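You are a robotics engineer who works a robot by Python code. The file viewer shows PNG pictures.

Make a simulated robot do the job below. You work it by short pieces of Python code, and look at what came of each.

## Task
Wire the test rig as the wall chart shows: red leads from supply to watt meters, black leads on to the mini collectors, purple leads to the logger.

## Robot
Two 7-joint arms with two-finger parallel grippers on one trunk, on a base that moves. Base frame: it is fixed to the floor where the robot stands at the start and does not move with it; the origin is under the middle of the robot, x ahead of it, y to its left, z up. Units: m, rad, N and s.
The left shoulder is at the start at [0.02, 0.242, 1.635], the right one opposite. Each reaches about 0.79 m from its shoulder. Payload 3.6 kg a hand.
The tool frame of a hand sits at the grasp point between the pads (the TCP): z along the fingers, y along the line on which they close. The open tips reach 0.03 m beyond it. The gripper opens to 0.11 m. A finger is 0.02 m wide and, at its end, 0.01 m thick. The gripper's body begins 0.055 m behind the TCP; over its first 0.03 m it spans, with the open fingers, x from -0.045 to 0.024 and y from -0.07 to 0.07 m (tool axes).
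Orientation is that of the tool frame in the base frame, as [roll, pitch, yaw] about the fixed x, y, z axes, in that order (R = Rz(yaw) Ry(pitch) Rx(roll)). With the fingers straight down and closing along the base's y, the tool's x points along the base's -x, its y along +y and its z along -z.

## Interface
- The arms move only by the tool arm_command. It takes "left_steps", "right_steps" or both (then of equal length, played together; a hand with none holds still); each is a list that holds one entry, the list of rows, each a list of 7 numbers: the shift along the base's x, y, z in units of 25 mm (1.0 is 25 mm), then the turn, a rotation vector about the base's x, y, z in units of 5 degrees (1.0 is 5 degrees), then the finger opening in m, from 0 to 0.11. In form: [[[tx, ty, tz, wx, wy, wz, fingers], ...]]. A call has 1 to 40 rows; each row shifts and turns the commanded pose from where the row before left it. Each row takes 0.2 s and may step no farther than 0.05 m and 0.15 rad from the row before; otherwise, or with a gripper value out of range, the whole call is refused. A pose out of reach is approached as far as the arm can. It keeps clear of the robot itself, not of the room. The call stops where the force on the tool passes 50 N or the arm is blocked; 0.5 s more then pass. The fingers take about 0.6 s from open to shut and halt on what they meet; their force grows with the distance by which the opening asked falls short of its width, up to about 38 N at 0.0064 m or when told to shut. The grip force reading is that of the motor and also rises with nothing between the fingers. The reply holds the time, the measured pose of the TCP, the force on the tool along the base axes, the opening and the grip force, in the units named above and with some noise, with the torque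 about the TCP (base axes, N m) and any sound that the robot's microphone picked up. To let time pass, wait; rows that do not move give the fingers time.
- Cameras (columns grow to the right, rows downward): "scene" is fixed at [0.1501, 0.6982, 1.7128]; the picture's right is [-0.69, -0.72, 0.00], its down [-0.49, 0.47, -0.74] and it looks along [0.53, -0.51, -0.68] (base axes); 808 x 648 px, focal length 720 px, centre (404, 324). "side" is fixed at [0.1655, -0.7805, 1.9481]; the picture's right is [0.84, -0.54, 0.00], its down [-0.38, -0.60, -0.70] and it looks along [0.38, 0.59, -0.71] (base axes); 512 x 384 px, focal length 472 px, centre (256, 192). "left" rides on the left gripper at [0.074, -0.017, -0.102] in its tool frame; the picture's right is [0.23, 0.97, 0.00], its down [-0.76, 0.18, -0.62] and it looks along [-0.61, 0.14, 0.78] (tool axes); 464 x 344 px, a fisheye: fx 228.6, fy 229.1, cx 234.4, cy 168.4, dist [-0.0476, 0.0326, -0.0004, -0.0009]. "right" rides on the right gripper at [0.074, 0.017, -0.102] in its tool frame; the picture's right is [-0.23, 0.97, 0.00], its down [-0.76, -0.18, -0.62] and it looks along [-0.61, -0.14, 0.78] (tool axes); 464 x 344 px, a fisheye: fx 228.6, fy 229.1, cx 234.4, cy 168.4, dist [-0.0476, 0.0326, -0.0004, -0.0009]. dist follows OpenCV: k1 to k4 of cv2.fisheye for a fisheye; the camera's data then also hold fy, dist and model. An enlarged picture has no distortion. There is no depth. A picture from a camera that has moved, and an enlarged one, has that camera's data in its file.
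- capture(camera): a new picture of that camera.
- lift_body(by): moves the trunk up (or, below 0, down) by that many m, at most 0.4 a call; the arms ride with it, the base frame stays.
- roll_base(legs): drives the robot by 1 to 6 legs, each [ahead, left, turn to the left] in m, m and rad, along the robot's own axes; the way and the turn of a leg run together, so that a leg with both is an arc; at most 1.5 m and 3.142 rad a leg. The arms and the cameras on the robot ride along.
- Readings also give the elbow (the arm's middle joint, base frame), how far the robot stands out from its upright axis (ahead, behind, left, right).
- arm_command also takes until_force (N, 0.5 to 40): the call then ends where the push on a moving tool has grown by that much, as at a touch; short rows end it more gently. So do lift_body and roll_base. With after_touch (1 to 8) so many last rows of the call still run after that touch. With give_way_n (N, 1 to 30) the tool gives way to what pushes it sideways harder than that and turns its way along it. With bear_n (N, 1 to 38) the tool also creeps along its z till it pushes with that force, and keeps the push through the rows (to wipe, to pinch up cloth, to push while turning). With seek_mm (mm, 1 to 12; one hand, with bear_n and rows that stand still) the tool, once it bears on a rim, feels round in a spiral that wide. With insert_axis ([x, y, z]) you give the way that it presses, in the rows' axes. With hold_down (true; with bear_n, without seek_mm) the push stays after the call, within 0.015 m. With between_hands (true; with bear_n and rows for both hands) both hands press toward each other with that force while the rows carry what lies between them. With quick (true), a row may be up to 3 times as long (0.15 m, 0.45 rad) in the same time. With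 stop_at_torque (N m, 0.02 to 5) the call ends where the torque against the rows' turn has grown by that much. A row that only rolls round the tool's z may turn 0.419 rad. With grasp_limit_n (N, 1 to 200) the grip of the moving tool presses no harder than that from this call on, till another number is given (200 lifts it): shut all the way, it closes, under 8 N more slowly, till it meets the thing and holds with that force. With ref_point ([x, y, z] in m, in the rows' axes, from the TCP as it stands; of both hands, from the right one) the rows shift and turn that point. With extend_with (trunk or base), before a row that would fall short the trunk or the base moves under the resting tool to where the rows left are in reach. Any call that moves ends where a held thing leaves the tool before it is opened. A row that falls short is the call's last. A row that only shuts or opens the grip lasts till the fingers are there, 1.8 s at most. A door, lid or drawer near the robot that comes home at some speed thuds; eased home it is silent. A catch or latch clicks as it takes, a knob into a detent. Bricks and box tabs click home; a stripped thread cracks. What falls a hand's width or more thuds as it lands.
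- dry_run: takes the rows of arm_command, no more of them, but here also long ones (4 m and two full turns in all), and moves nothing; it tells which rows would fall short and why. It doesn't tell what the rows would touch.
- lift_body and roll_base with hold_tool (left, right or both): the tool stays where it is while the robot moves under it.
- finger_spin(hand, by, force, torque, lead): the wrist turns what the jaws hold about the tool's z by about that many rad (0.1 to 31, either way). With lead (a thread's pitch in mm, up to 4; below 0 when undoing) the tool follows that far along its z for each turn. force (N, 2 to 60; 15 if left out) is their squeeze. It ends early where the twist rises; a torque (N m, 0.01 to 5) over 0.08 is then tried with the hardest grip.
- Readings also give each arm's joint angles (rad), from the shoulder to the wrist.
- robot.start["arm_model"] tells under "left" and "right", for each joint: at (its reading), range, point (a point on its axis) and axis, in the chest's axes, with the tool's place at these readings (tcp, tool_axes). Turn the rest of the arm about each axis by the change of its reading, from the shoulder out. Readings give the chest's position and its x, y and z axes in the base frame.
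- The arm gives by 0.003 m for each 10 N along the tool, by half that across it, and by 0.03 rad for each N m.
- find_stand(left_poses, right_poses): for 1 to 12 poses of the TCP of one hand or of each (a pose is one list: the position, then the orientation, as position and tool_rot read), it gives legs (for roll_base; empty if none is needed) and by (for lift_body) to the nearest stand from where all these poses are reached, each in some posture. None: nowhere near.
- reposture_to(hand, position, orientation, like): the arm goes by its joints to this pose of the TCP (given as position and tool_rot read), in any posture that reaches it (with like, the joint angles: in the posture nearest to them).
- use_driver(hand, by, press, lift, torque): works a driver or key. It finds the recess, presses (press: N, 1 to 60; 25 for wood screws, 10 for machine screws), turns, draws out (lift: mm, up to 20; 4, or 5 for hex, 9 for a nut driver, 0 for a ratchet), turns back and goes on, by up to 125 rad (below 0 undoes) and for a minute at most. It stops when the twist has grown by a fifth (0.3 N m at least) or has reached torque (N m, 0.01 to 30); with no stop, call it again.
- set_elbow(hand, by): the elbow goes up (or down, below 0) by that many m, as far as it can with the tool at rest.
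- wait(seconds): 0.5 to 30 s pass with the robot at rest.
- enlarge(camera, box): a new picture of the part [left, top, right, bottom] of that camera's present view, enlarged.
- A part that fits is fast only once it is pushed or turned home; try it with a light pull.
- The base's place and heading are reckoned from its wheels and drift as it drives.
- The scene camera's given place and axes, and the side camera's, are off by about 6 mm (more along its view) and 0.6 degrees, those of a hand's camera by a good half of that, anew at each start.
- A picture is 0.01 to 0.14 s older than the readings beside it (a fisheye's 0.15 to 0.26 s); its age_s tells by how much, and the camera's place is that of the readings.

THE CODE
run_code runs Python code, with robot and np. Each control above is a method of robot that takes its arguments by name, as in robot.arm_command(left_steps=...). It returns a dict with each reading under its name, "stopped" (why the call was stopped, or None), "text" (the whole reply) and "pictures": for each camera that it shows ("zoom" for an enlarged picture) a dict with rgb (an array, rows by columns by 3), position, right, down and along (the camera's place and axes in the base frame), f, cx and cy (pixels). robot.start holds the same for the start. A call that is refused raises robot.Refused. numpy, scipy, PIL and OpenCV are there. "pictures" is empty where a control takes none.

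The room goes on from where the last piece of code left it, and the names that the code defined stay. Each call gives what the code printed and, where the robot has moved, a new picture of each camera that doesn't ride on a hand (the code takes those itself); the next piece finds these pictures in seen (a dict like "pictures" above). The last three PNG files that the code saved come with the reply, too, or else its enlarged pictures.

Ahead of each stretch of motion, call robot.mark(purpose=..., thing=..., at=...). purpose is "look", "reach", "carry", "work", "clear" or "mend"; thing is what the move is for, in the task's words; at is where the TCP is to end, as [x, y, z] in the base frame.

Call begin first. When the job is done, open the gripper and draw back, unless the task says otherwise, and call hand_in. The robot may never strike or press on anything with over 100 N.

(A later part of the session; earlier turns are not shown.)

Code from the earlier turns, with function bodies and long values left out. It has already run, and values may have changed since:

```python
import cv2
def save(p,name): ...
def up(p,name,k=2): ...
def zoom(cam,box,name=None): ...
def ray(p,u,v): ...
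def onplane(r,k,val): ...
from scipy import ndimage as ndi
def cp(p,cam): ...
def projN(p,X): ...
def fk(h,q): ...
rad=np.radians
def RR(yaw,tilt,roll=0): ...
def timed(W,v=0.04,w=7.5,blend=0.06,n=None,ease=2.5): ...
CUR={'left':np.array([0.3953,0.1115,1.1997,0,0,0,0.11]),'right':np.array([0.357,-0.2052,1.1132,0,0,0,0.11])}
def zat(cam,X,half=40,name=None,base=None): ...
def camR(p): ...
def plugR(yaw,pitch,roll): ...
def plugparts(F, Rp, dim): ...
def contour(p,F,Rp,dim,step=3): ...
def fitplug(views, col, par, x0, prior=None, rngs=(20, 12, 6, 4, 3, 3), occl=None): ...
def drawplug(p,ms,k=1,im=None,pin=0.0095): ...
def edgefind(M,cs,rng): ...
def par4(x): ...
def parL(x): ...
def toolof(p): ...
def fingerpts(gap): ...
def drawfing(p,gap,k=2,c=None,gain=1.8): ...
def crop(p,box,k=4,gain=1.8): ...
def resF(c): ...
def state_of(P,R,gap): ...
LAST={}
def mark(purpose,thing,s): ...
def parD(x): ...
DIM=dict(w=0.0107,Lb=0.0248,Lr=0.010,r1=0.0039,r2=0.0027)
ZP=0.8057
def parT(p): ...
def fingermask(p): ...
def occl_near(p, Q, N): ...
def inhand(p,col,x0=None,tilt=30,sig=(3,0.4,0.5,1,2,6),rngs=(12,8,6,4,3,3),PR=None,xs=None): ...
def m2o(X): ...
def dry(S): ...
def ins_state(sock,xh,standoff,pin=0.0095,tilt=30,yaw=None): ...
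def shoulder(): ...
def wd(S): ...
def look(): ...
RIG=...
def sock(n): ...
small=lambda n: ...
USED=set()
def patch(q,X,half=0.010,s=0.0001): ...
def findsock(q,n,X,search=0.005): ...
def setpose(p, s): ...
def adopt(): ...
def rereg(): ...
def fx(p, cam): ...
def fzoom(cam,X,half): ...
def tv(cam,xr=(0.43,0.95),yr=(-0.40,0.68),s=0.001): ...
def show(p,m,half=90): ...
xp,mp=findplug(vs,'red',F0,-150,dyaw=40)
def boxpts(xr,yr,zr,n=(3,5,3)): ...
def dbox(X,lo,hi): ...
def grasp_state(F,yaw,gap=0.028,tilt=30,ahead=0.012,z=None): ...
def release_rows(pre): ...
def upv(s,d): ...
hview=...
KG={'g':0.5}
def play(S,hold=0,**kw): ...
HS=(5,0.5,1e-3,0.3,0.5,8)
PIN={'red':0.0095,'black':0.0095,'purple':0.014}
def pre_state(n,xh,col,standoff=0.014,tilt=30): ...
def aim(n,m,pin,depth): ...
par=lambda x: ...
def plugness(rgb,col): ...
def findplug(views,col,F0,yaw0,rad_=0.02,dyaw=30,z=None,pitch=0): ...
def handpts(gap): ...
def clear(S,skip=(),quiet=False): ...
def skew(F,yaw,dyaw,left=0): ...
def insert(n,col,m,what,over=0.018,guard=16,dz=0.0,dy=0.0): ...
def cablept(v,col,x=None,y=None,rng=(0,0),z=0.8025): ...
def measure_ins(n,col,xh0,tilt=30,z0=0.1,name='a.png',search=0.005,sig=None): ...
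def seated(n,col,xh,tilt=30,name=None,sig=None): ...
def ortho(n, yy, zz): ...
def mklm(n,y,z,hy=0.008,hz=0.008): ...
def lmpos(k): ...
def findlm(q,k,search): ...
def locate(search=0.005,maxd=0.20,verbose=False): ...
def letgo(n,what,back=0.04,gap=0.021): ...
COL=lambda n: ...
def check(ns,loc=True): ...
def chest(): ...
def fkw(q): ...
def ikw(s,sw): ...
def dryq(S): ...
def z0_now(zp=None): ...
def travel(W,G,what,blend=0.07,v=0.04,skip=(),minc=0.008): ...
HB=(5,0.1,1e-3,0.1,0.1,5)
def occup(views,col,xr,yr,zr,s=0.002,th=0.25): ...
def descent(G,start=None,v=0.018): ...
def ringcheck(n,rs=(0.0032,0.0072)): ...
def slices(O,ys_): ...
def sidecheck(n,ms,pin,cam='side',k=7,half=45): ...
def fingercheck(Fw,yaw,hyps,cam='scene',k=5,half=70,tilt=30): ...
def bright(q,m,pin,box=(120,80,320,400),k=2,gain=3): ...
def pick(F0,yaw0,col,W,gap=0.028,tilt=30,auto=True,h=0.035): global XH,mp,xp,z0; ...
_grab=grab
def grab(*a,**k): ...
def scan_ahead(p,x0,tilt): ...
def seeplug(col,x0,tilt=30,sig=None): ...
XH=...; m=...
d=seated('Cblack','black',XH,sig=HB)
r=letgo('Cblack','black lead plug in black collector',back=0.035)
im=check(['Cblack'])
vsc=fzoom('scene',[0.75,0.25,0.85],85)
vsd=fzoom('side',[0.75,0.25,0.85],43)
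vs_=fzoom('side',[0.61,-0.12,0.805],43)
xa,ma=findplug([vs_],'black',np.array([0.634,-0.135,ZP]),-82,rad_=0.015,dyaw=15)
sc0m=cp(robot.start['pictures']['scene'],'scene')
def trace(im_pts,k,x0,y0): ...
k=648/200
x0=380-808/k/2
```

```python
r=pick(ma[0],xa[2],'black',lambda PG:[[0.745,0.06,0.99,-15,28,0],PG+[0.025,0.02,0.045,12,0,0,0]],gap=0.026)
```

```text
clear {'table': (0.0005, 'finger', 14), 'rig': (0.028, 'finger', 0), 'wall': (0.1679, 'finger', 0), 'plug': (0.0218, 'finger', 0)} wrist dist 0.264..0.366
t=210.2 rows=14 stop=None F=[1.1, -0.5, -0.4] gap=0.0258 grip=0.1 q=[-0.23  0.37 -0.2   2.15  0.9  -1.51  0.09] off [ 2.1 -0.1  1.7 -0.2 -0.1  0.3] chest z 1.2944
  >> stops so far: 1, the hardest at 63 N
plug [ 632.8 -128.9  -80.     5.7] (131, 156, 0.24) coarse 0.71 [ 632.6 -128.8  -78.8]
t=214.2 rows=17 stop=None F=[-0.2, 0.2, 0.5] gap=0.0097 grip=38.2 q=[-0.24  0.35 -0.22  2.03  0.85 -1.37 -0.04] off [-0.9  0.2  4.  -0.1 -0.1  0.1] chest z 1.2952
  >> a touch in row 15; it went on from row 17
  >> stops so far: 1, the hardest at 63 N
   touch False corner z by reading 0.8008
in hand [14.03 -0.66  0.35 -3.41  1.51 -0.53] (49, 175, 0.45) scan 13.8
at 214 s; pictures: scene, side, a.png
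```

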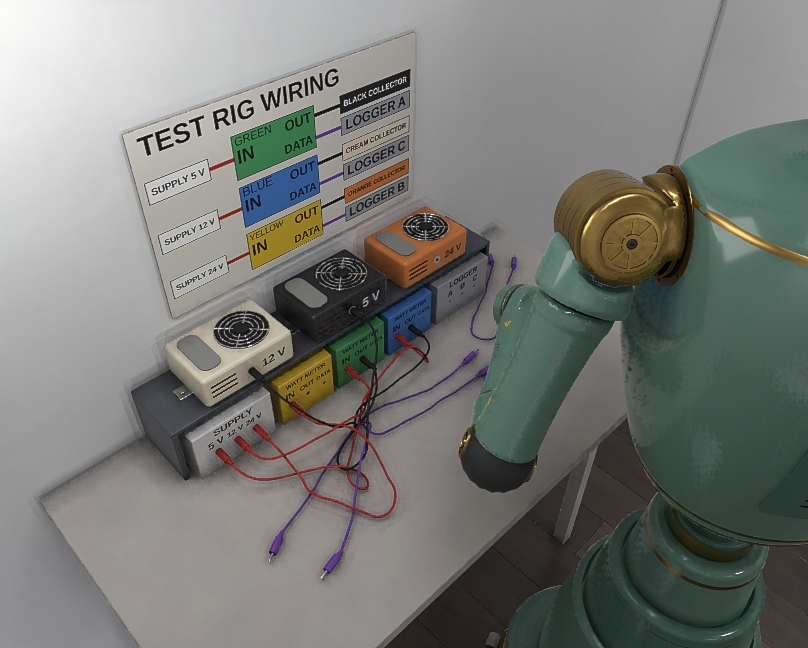

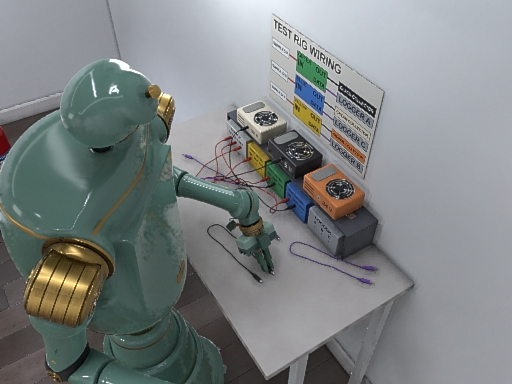

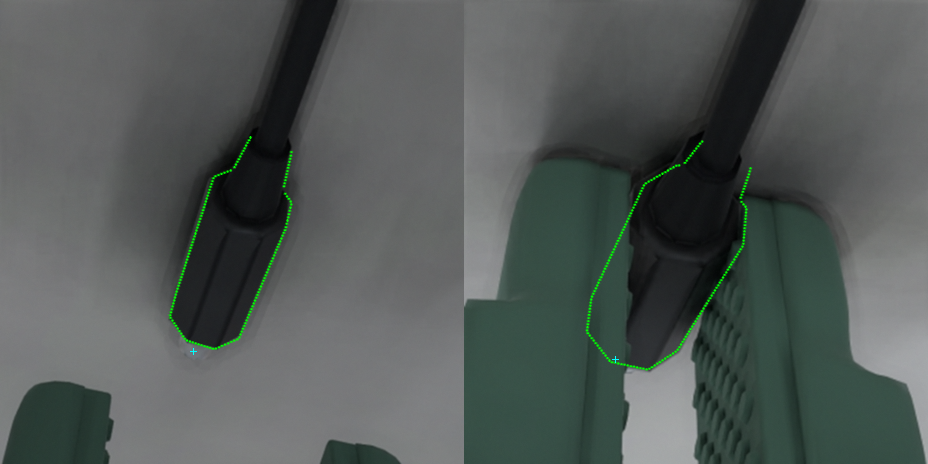

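```python
CUR['left']=LAST['meas'].copy();CUR['left'][2]-=0.0003;CUR['left'][6]=0;KG['g']=0.6
def grab(*a,**k):
    r=_grab(*a,**k);LAST['touch']='a touch in row' in r['text']
    if LAST['touch']: CUR['left']=LAST['meas'].copy();CUR['left'][2]-=0.0004;CUR['left'][6]=0;KG['g']=0.6
    return r
import inspect
def scan_ahead(p,x0,tilt,lo=5,hi=20):
    P,R=toolof(p);Rb=R@RR(0,tilt).T;C=P+0.03*R[:,2];q=cp(p,'left');I=np.log(ndi.gaussian_filter(q['rgb'].astype(float),(1,1,0))+8);best=[]
    rb=DIM['w']/2/np.cos(np.pi/8);a=rad(np.array([22.5,67.5,112.5]));V=np.c_[np.zeros(3),rb*np.cos(a),rb*np.sin(a)]
    for ah in np.arange(lo,hi,0.1):
        F=C+Rb@np.array([ah,-0.15,x0[2]])/1e3;uv=projN(q,F+V@(Rb@plugR(-0.4,1.5,x0[5])).T);A=[];B=[]
        for i in (0,1):
            e=uv[i+1]-uv[i];n=np.array([e[1],-e[0]])/np.linalg.norm(e);n*=np.sign(n[1])
            for t in np.linspace(0.1,0.9,8):
                u=uv[i]+t*e
                if u[0]>=170: A.append(u+2*n);B.append(u-2*n)
        g=lambda w:np.array([ndi.map_coordinates(I[...,c],np.array(w).T[::-1],order=1) for c in range(3)])
        best.append((np.linalg.norm(g(A)-g(B),axis=0).mean(),ah))
    return max(best)[1]
def seeplug(col,x0,tilt=30,sig=None,near=None):
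    p=setpose(zoom('left',[205,100,275,170]),CUR['left']);x0=np.array(x0,float);near=LAST.get('near') if near is None else near
    x0[0]=scan_ahead(p,x0,tilt,*((x0[0]-near,x0[0]+near) if near else (5,22)))
    if col=='black':
        xh=np.array([x0[0],-0.15,x0[2],-0.4,1.5,0]);P,R=toolof(p);Rb=R@RR(0,tilt).T;m=(P+0.03*R[:,2]+Rb@xh[:3]/1e3,Rb@plugR(*xh[3:]),DIM);q=cp(p,'left');info=''
    else: xh,info,m,q=inhand(p,col,x0=x0,tilt=tilt,sig=sig or HS,rngs=(8,5,3,3))
    print('in hand',xh.round(2),info,'scan %.1f'%x0[0]);LAST['hq']=q;LAST['hm']=m
    return xh,m,q
_seated=seated
def seated(*a,**k):
    LAST['near']=1.8
    try: return _seated(*a,**k)
    finally: LAST['near']=None
z0=0.35;XH,m,q=seeplug('black',[12,0,z0,0,0,0])
T=pre_state('Yout',XH,'black',standoff=0.011);c=CUR['left'].copy()
r=travel([c+[0.008,0.004,0.07,6,0,0,0],[0.705,0.03,0.965,-30,20,0,0],[0.705,0.20,0.97,-2,20,0,0],T+[-0.012,0.004,0.07,0,-2,0,0],T+[-0.003,0.002,0.025,0,0,0,0],T],None,('carry','black lead plug to yellow watt meter OUT'),blend=0.05,v=0.032,minc=0.006)
if r: XH,m=measure_ins('Yout','black',XH,z0=z0,sig=HB);up(fzoom('side',sock('Yout')-[0.05,0.03,-0.02],43),'b.png',1.5)
```

```text
in hand [14.2  -0.15  0.35 -0.4   1.5   0.  ]  scan 14.2
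clear {'table': (0.0066, 'finger', 0), 'rig': (0.026, 'finger', 19), 'wall': (0.186, 'finger', 19), 'plug': (0.013, 'finger', 18)} wrist dist 0.256..0.384
t=218.7 rows=20 stop=None F=[0.6, 0.0, 0.6] gap=0.0096 grip=37.7 q=[-0.4   0.15  0.84  1.95  0.84 -1.41  0.41] off [ 2.1 -0.7 -1.6  0.2 -0.1 -0.1] chest z 1.2965
  >> stops so far: 1, the hardest at 63 N
rig shift mm/deg [-0.25 -1.06  0.76 -0.06 -0.09 -0.09] sd [0.09 0.1  0.06] sockets ['Ydata', 'Gdata'] labels 11 res max 3.4
in hand [14.2  -0.15  0.35 -0.4   1.5   0.  ]  scan 14.2
in hand [14.2  -0.15  0.35 -0.4   1.5   0.  ]  scan 14.2
socket - tip mm [ 9.5  -0.42  1.51]
at 219 s; pictures: scene, side, a.png, b.png
```

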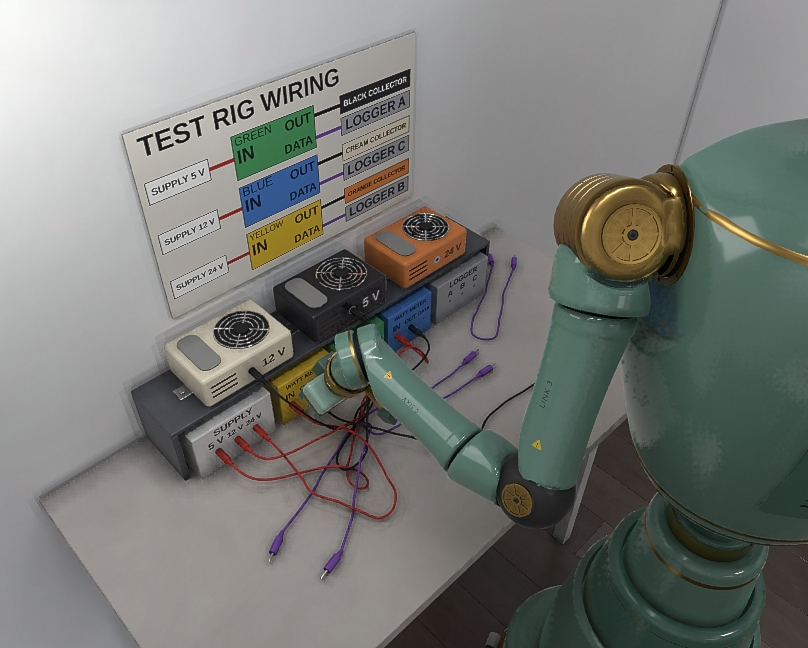

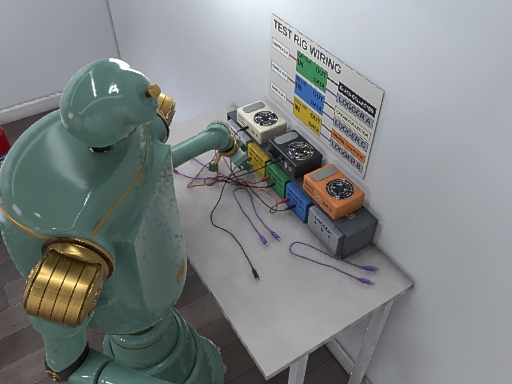

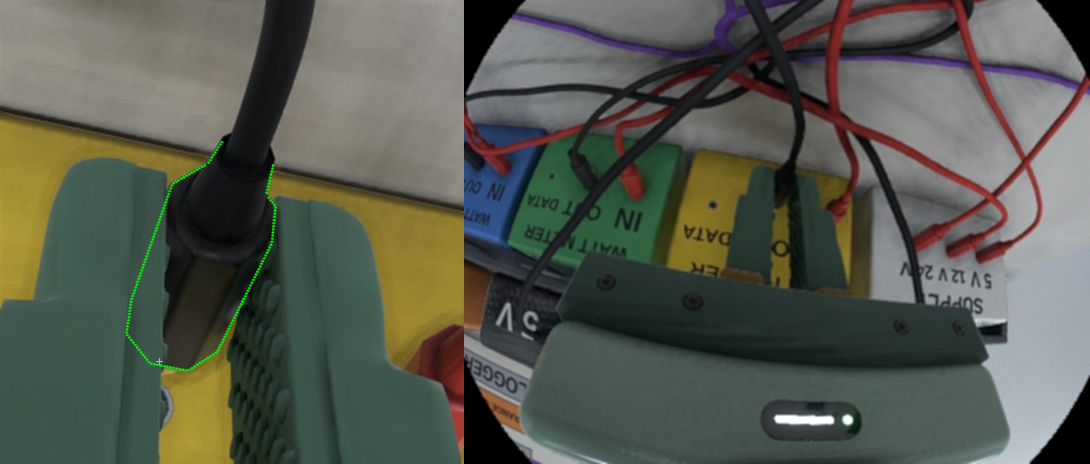

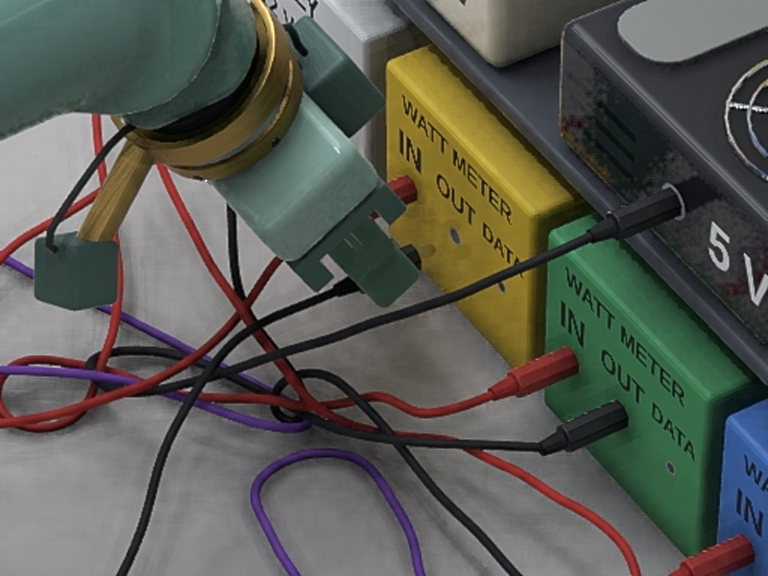

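```python
r=insert('Yout','black',m,'black lead plug into yellow watt meter output')
d=seated('Yout','black',XH,sig=HB)
print(r['text'][-400:], d)
save(hview(sock('Yout'),0.05) if False else check(['Yout']),'c.png')
```

```text
t=222.5 rows=18 stop=stopped in row 15 (left hand): the force on the tool changed by as much as was asked; the commanded pose now lies on the row's line, as far along as the tool got F=[-5.4, 0.1, 0.9] gap=0.0096 grip=38.5 q=[-0.35  0.21  0.83  1.9   0.85 -1.44  0.43] off [-16.4   0.1   0.4  -0.1  -0.7   0.2] chest z 1.2958
  >> heard: snap
  >> stops so far: 1, the hardest at 63 N
   resynced
short of home mm [-1.6 -0.5 -1.1]
rig shift mm/deg [ 1.   -0.66  1.22  0.05 -0.03 -0.09] sd [0.09 0.09 0.05] sockets ['Ydata', 'Gdata'] labels 9 res max 1.7
in hand [14.9  -0.15  0.35 -0.4   1.5   0.  ]  scan 14.9
socket - plug front mm [-0.72 -0.17 -0.04]
487, -0.674]
stands out: [0.292, 0.308, 0.615, 0.374]
chest position: [0.2695, -0.0626, 1.2958]
chest axes: [[0.7817, -0.6201, -0.0669], [0.6215, 0.7834, 0.0004], [0.0521, -0.0419, 0.9978]]
heard: snap
stops so far: 1, the hardest at 63 N
stopped in row 15 (left hand): the force on the tool changed by as much as was asked; the commanded pose now lies on the row's line, as far along as the tool got [-0.71734159 -0.16725725 -0.03751131]
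rig shift mm/deg [ 1.   -0.66  1.22  0.05 -0.03 -0.09] sd [0.09 0.09 0.05] sockets ['Ydata', 'Gdata'] labels 9 res max 1.7
   Yout out by mm / yaw / pitch / roll [-0.3 -0.9  1.5 -1.6] (97, 211, 0.59)
at 223 s; pictures: scene, side, c.png
```

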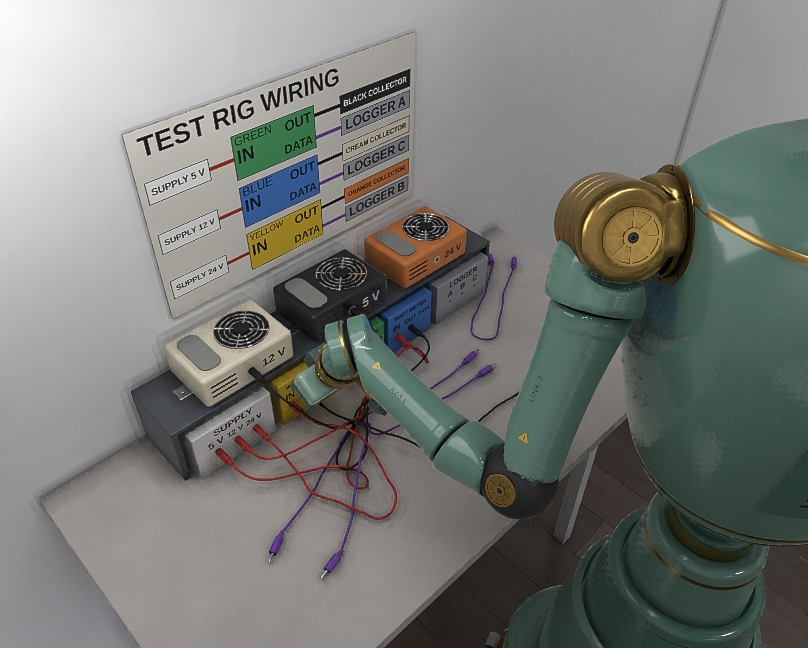

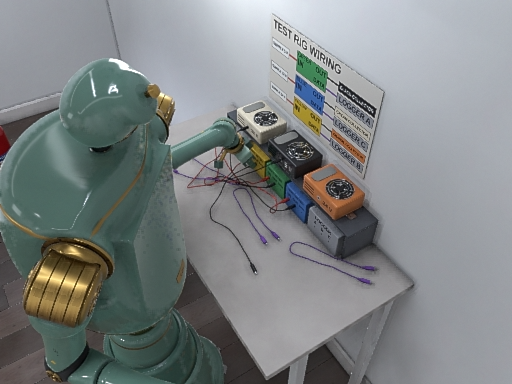

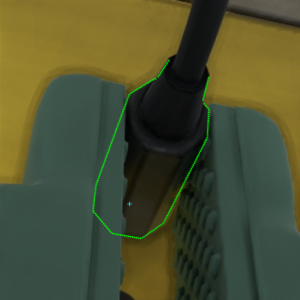

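```python
import inspect
letgo('Yout','black lead plug in yellow watt meter output',gap=0.019)
print(USED, CUR['left'])
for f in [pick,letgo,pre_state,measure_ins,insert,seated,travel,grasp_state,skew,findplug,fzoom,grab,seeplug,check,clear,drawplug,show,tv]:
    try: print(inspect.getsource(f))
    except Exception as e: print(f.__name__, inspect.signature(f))
save(check(['Yout']),'c.png')
```

```text
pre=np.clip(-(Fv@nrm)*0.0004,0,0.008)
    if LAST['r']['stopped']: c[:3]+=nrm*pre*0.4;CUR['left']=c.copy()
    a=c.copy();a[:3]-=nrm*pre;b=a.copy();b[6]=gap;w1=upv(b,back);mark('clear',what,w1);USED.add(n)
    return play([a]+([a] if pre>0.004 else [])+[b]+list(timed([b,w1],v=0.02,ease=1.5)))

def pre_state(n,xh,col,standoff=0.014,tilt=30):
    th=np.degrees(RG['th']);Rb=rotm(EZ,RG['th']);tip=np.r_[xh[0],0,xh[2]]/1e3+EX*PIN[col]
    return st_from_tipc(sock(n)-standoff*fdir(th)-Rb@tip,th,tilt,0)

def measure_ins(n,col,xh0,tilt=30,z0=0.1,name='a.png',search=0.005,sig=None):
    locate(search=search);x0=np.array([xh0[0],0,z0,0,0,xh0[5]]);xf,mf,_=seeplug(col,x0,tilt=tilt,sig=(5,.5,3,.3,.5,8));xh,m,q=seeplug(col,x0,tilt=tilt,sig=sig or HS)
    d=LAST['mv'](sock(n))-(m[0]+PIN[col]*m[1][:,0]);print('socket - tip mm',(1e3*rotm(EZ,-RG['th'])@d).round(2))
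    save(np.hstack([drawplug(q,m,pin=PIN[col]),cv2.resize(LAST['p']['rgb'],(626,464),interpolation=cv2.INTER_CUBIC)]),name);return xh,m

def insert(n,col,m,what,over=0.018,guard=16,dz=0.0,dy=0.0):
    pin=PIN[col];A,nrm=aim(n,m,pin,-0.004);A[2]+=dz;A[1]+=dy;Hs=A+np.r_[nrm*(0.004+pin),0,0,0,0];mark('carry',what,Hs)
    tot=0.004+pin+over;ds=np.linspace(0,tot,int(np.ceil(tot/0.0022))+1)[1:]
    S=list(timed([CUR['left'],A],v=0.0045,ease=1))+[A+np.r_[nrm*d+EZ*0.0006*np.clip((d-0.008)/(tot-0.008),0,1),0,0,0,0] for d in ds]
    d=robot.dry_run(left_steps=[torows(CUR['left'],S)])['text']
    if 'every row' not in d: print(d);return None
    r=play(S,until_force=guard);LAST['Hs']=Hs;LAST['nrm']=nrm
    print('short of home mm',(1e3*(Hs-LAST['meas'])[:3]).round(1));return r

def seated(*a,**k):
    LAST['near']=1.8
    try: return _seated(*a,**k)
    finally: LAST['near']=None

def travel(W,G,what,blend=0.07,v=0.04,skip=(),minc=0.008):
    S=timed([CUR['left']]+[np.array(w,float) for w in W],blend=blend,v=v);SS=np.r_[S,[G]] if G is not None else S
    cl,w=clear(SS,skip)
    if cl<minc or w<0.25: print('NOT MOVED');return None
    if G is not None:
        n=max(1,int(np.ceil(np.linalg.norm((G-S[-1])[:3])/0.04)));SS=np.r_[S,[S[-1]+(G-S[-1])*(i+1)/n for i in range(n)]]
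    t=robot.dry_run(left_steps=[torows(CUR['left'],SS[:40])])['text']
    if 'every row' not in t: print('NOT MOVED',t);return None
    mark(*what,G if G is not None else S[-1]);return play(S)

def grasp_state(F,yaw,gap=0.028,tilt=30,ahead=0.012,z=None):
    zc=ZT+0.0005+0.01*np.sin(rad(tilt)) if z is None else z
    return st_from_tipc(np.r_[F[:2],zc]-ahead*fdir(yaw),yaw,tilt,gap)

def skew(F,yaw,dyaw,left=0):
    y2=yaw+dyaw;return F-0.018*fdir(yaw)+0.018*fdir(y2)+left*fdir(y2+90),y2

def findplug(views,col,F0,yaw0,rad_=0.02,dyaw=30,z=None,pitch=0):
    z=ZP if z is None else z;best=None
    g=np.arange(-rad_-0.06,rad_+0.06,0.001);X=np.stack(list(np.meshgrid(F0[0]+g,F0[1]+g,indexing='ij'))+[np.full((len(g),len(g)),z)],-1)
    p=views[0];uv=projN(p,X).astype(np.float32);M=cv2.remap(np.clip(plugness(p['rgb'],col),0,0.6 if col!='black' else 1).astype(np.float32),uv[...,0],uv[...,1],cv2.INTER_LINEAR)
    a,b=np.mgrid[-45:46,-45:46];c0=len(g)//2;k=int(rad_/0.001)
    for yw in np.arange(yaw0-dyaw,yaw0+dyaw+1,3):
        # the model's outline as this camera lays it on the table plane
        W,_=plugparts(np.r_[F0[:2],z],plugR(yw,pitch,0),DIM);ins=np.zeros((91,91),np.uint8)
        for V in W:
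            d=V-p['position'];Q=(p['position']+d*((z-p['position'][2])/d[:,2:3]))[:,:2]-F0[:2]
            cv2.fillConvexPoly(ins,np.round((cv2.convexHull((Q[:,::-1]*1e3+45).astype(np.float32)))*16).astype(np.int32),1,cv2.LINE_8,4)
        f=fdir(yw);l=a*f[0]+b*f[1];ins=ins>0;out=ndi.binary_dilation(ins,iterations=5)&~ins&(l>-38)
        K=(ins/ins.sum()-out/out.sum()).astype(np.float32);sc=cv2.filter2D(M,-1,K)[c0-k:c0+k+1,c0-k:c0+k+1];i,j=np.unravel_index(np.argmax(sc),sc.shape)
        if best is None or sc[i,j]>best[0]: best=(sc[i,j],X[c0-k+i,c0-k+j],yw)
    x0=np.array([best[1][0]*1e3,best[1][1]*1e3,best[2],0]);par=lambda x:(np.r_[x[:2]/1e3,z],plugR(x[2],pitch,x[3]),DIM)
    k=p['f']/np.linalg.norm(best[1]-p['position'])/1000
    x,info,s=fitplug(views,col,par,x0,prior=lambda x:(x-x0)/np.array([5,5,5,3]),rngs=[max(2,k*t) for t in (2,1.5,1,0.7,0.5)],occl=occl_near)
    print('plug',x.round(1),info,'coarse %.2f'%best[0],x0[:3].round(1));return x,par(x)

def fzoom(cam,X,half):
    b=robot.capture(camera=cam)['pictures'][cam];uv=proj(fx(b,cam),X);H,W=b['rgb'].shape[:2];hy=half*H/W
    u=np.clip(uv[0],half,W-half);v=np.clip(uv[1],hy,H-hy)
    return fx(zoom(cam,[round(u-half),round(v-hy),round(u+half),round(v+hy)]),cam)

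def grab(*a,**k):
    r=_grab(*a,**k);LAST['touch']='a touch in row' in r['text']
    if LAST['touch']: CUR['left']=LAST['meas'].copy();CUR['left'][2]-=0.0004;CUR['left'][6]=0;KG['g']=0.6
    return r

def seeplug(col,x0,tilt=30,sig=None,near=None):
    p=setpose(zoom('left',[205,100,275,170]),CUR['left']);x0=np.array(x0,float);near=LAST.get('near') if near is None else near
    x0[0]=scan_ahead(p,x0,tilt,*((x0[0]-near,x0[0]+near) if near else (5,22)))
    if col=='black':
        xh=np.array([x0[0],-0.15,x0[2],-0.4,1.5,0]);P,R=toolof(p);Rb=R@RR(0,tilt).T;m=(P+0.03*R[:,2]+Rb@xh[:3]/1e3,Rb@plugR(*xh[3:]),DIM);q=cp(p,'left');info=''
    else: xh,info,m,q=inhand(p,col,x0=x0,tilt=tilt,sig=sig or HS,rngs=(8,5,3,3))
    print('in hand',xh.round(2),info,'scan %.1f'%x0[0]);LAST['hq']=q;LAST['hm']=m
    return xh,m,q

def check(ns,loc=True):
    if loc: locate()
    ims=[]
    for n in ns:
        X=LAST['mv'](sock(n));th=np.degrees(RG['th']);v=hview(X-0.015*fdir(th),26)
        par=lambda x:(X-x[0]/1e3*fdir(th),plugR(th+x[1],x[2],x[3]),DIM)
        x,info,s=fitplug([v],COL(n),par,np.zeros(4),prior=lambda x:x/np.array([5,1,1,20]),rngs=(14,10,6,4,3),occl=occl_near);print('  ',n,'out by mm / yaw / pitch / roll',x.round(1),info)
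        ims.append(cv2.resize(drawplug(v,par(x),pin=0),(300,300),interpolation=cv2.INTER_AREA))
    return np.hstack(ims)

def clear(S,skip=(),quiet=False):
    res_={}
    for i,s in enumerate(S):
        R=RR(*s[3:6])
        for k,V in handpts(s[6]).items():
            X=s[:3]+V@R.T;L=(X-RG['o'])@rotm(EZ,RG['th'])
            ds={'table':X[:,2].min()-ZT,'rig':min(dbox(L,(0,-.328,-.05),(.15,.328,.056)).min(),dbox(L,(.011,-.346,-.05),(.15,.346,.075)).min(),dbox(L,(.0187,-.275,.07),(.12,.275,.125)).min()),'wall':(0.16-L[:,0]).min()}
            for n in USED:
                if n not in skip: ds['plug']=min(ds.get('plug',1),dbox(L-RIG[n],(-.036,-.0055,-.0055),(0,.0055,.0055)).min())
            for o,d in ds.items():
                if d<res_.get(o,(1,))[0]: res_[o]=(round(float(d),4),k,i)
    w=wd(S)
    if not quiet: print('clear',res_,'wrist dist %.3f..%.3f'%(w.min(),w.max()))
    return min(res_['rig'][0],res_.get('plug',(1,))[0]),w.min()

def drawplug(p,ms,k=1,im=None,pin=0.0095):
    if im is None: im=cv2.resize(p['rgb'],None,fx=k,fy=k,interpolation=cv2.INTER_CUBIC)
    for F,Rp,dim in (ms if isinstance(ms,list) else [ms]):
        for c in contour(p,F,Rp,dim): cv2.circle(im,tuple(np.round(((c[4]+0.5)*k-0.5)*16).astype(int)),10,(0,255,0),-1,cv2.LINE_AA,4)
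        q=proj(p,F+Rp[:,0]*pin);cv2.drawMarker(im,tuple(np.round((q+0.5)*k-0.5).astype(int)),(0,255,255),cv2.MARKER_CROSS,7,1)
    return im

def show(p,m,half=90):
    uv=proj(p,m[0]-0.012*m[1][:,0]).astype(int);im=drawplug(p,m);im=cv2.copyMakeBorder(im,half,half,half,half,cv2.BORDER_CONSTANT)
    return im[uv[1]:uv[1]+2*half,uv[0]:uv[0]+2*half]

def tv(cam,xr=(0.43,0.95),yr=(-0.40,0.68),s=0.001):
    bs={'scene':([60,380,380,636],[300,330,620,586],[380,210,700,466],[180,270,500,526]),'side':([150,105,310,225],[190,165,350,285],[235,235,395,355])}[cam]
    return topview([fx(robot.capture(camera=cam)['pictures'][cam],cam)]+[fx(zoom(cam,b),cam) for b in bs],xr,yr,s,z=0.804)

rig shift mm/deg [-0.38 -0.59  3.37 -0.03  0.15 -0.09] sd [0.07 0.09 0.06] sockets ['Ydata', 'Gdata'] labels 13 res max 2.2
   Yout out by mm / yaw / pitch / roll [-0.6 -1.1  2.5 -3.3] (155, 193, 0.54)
at 224 s; pictures: scene, side, c.png
```

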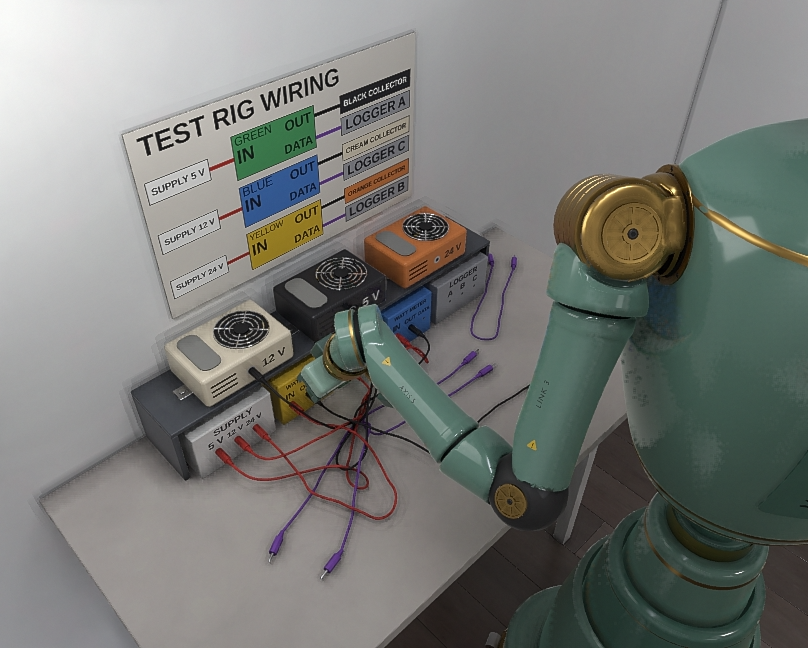

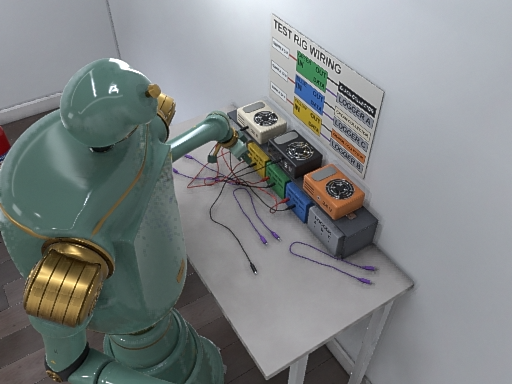

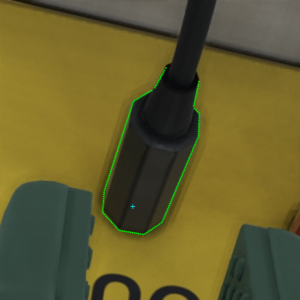

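```python
print(USED, CUR['left'].round(4))
v=fzoom('side',np.array([0.588,-0.139,ZP]),43)
x,mk=findplug([v],'black',np.array([0.588,-0.139,ZP]),-77,rad_=0.03)
save(drawplug(v,mk),'a.png')
save(tv('side'),'b.png')
```

```text
{'Gout', 'S12', 'S5', 'Bin', 'Bout', 'Gin', 'Yin', 'Yout', 'S24', 'Cblack', 'Ccream'} [ 7.6680e-01  2.6130e-01  9.0010e-01  1.1736e+00  2.9714e+01 -1.9140e-01
  1.9000e-02]
plug [ 5.909e+02 -1.106e+02 -9.830e+01  3.000e-01] (34, 41, 0.08) coarse 0.68 [ 591. -109.  -98.]
at 224 s; pictures: a.png, b.png
```

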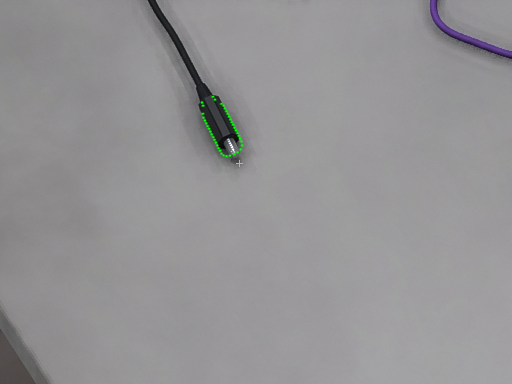

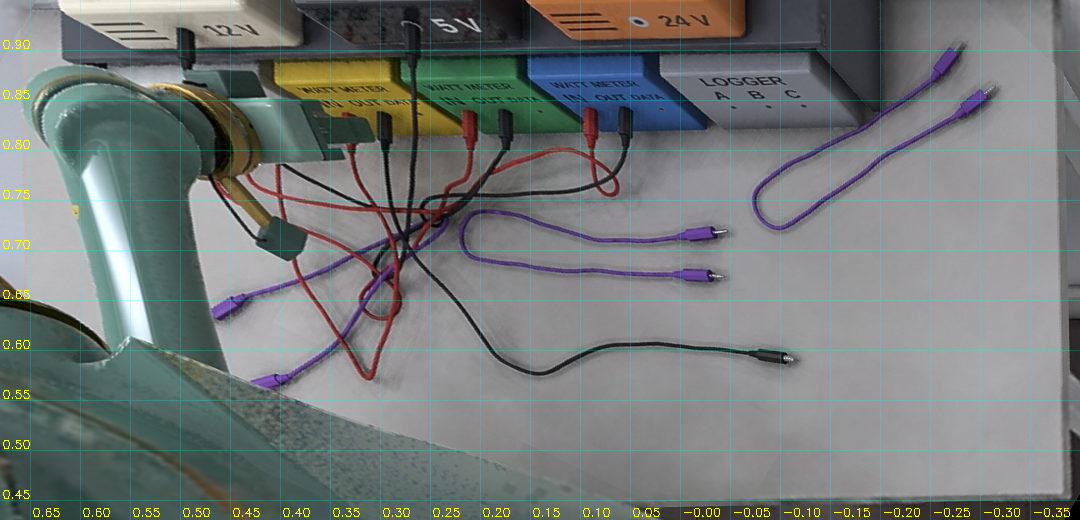

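```python
F0=np.array([0.591,-0.108,ZP]);y0=-98
G=grasp_state(F0,y0,0.028,30);PG=G+[0,0,0.035,0,0,0,0]
W=[[0.725,0.255,0.965,0,30,0,0.028],[0.65,0.06,0.94,-55,30,0,0.028],PG]
S=timed([CUR['left']]+[np.array(w,float) for w in W],blend=0.07,v=0.04);print(len(S),G.round(3));clear(np.r_[S,[G]]);print(dry(np.r_[S,[G]]))
save(drawplug(v,mk),'a.png')
```

```text
17 [ 5.95e-01 -8.10e-02  8.32e-01 -9.80e+01  3.00e+01  0.00e+00  2.80e-02]
clear {'table': (0.0005, 'finger', 17), 'rig': (0.0297, 'finger', 0), 'wall': (0.1897, 'finger', 0), 'plug': (0.0334, 'finger', 0)} wrist dist 0.252..0.360
dry: 18 every row is in reach
True
at 224 s; pictures: scene, side, a.png
```

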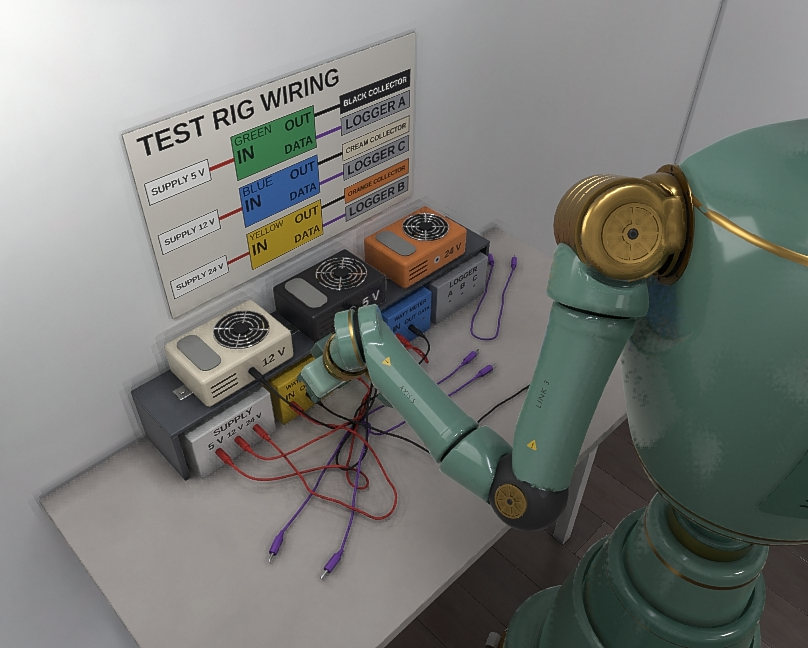

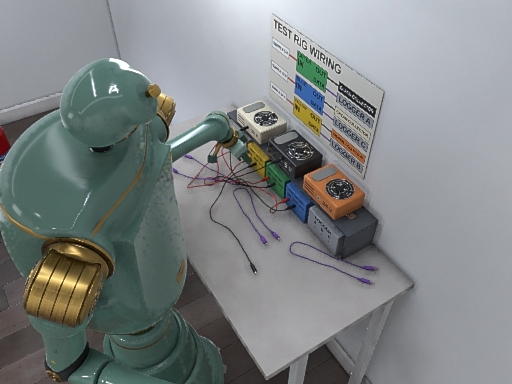

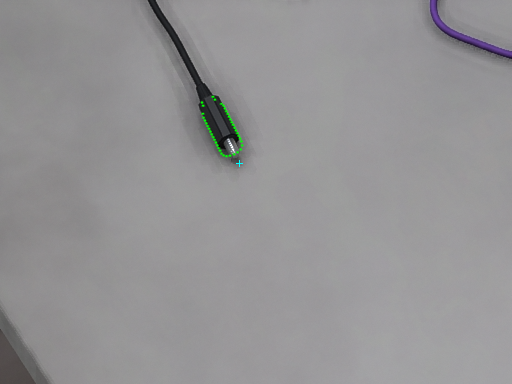

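```python
r=pick(F0,y0,'black',lambda PG:[[0.73,0.245,0.958,0,30,0],[0.68,0.06,0.935,-45,30,0]],auto=False)
print(wd(np.array([CUR['left']])))
```

```text
clear {'table': (0.0005, 'finger', 17), 'rig': (0.0296, 'finger', 0), 'wall': (0.1896, 'finger', 0), 'plug': (0.0331, 'finger', 0)} wrist dist 0.264..0.360
t=228.1 rows=17 stop=None F=[-0.4, -0.1, -1.1] gap=0.0277 grip=0.0 q=[-0.31  0.27 -0.07  2.17  1.12 -1.68 -0.32] off [-1.8 -0.8  0.3 -0.3  0.4  0.1] chest z 1.297
  >> stops so far: 1, the hardest at 63 N
plug [ 592.5 -103.   -98.3   -4.8] (135, 166, 1.6) coarse 0.77 [ 592. -103.  -98.]
[0.33150645]
at 228 s; pictures: scene, side, a.png
```

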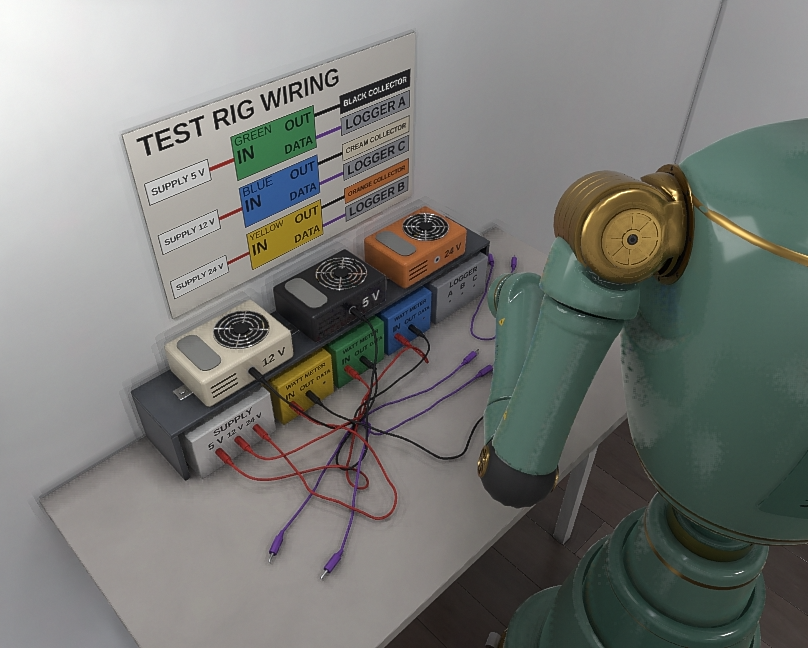

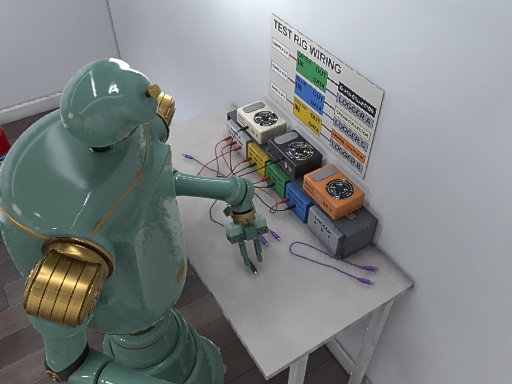

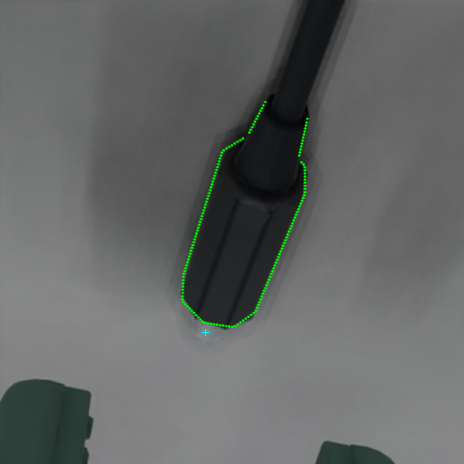

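```python
r=grab(mp[0],xp[2],'black lead plug',gap=0.028,tilt=30);z0=0.35
XH,m,q=seeplug('black',np.array([12,0,z0,0,0,0]),tilt=30,sig=HB)
p=robot.capture(camera='left')['pictures']['left']
save(np.hstack([drawplug(q,m,pin=PIN['black']),cv2.resize(p['rgb'],(626,464),interpolation=cv2.INTER_CUBIC)]),'a.png')
T=pre_state('Corange',XH,'black',standoff=0.012);print(T.round(4),CUR['left'].round(4))
```

```text
t=232.0 rows=17 stop=None F=[-0.2, -0.1, 1.0] gap=0.0101 grip=37.8 q=[-0.33  0.25 -0.06  2.06  1.08 -1.55 -0.47] off [1.4 0.6 3.  0.1 0.3 0. ] chest z 1.2968
  >> a touch in row 15; it went on from row 17
  >> stops so far: 1, the hardest at 63 N
   touch False corner z by reading 0.7999
in hand [16.5  -0.15  0.35 -0.4   1.5   0.  ]  scan 16.5
[ 0.7881 -0.0548  0.9626  1.1886 30.      0.      0.    ] [ 5.97900e-01 -7.51000e-02  8.30400e-01 -9.82384e+01  3.02770e+01
  2.35000e-02  0.00000e+00]
at 232 s; pictures: scene, side, a.png
```

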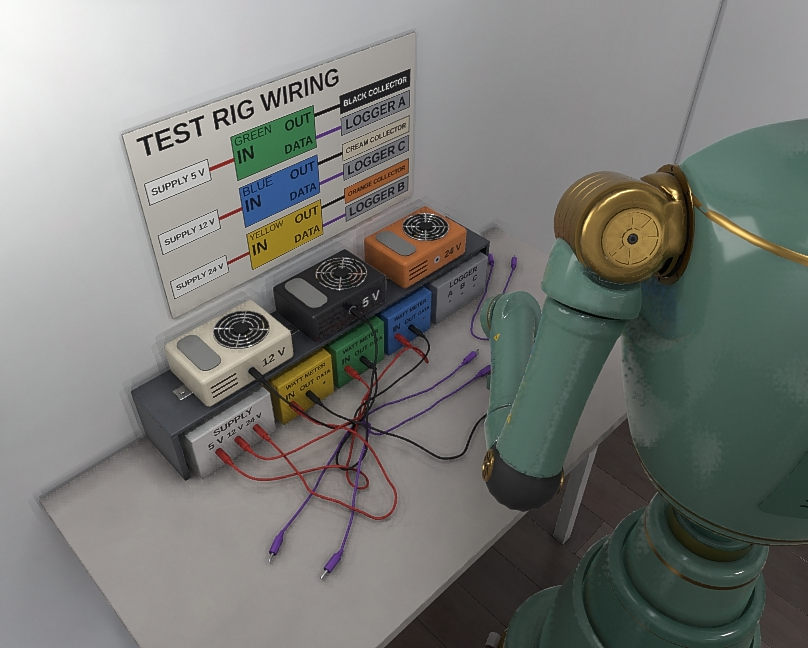

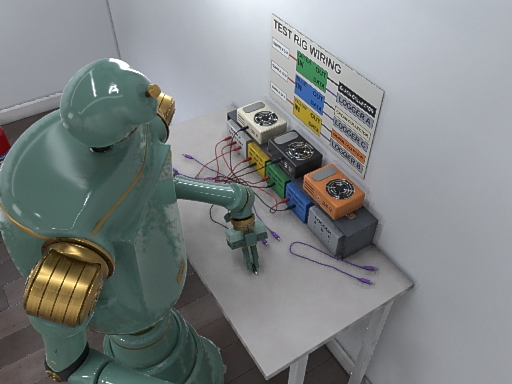

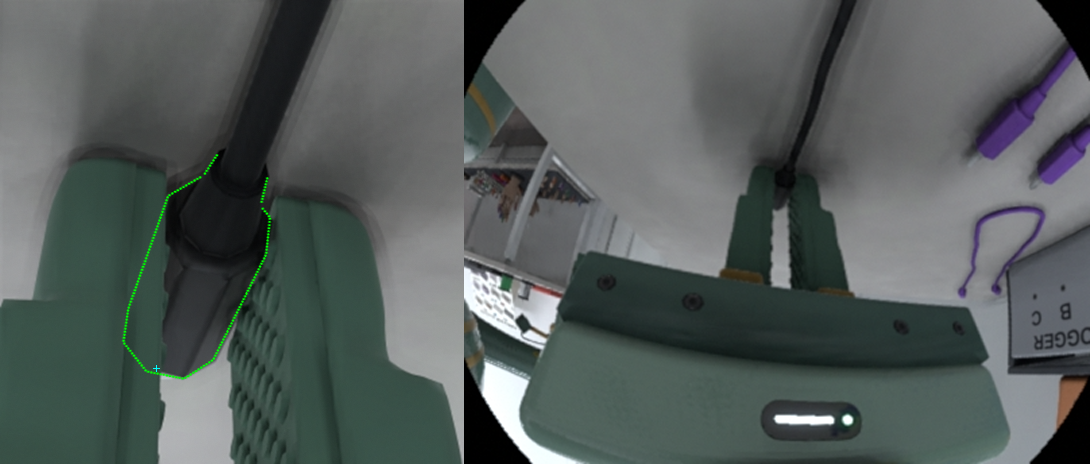

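```python
T=pre_state('Corange',XH,'black',standoff=0.013)
c=CUR['left']
W=[[c[0]+0.005,c[1],c[2]+0.045,c[3]+5,30,0,0],[0.68,-0.075,0.93,-35,30,0,0],T+[-0.03,0,0.002,0,0,0,0],T]
r=travel(W,None,('carry','black lead plug to orange collector'))
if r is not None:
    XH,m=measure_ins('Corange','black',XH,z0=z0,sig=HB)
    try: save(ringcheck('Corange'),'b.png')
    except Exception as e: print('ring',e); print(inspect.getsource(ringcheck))
```

```text
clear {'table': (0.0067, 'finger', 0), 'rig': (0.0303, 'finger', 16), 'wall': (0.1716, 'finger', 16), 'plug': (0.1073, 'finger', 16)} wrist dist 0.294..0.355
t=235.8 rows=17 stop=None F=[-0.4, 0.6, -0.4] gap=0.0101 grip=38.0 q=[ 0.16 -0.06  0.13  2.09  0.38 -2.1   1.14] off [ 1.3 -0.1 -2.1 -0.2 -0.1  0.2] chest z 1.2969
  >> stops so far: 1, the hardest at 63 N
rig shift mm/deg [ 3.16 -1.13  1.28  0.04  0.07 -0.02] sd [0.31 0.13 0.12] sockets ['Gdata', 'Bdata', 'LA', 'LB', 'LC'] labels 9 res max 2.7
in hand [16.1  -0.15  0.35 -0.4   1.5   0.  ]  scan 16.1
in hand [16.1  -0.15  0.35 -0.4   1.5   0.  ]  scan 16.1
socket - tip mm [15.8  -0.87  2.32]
at 236 s; pictures: scene, side, a.png, b.png
```

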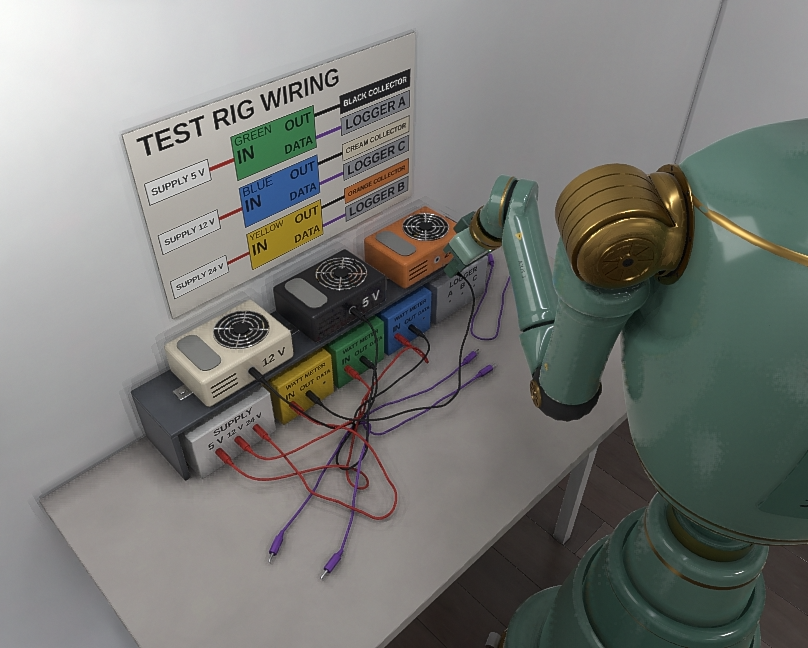

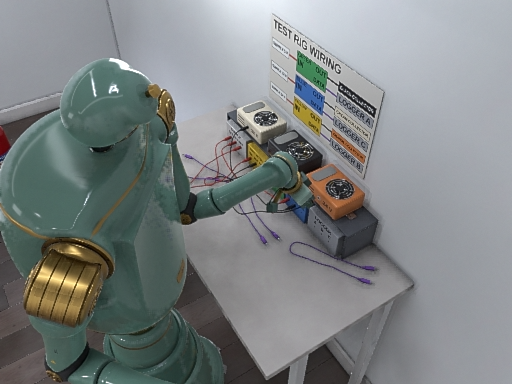

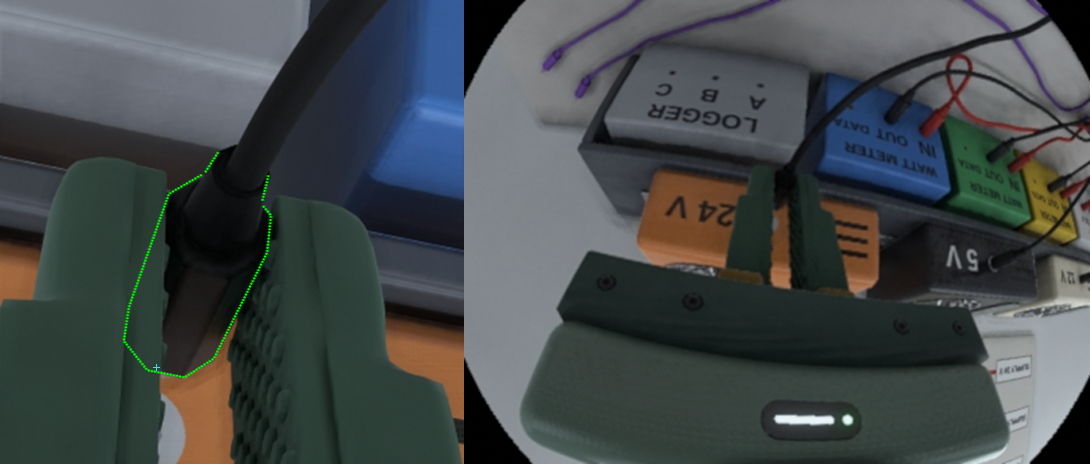

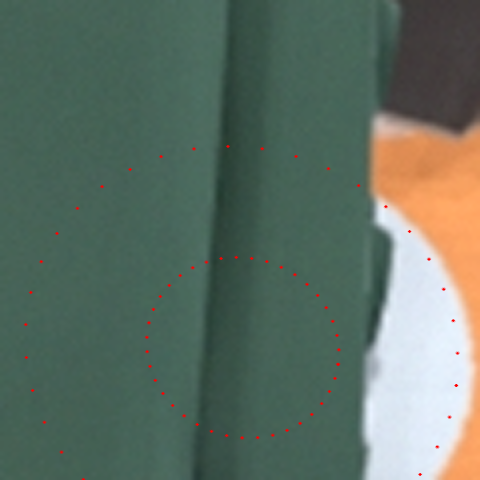

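```python
print({k:(v*1e3).round(1) for k,v in RIG.items() if k[0]=='C'})
save(sidecheck('Corange',[m],PIN['black']),'a.png')
```

```text
{'Ccream': array([ 18.7, 200. ,  98.1]), 'Cblack': array([18.7,  0. , 98.1]), 'Corange': array([  18.7, -200. ,   98.1])}
anchor []
at 236 s; pictures: a.png
```

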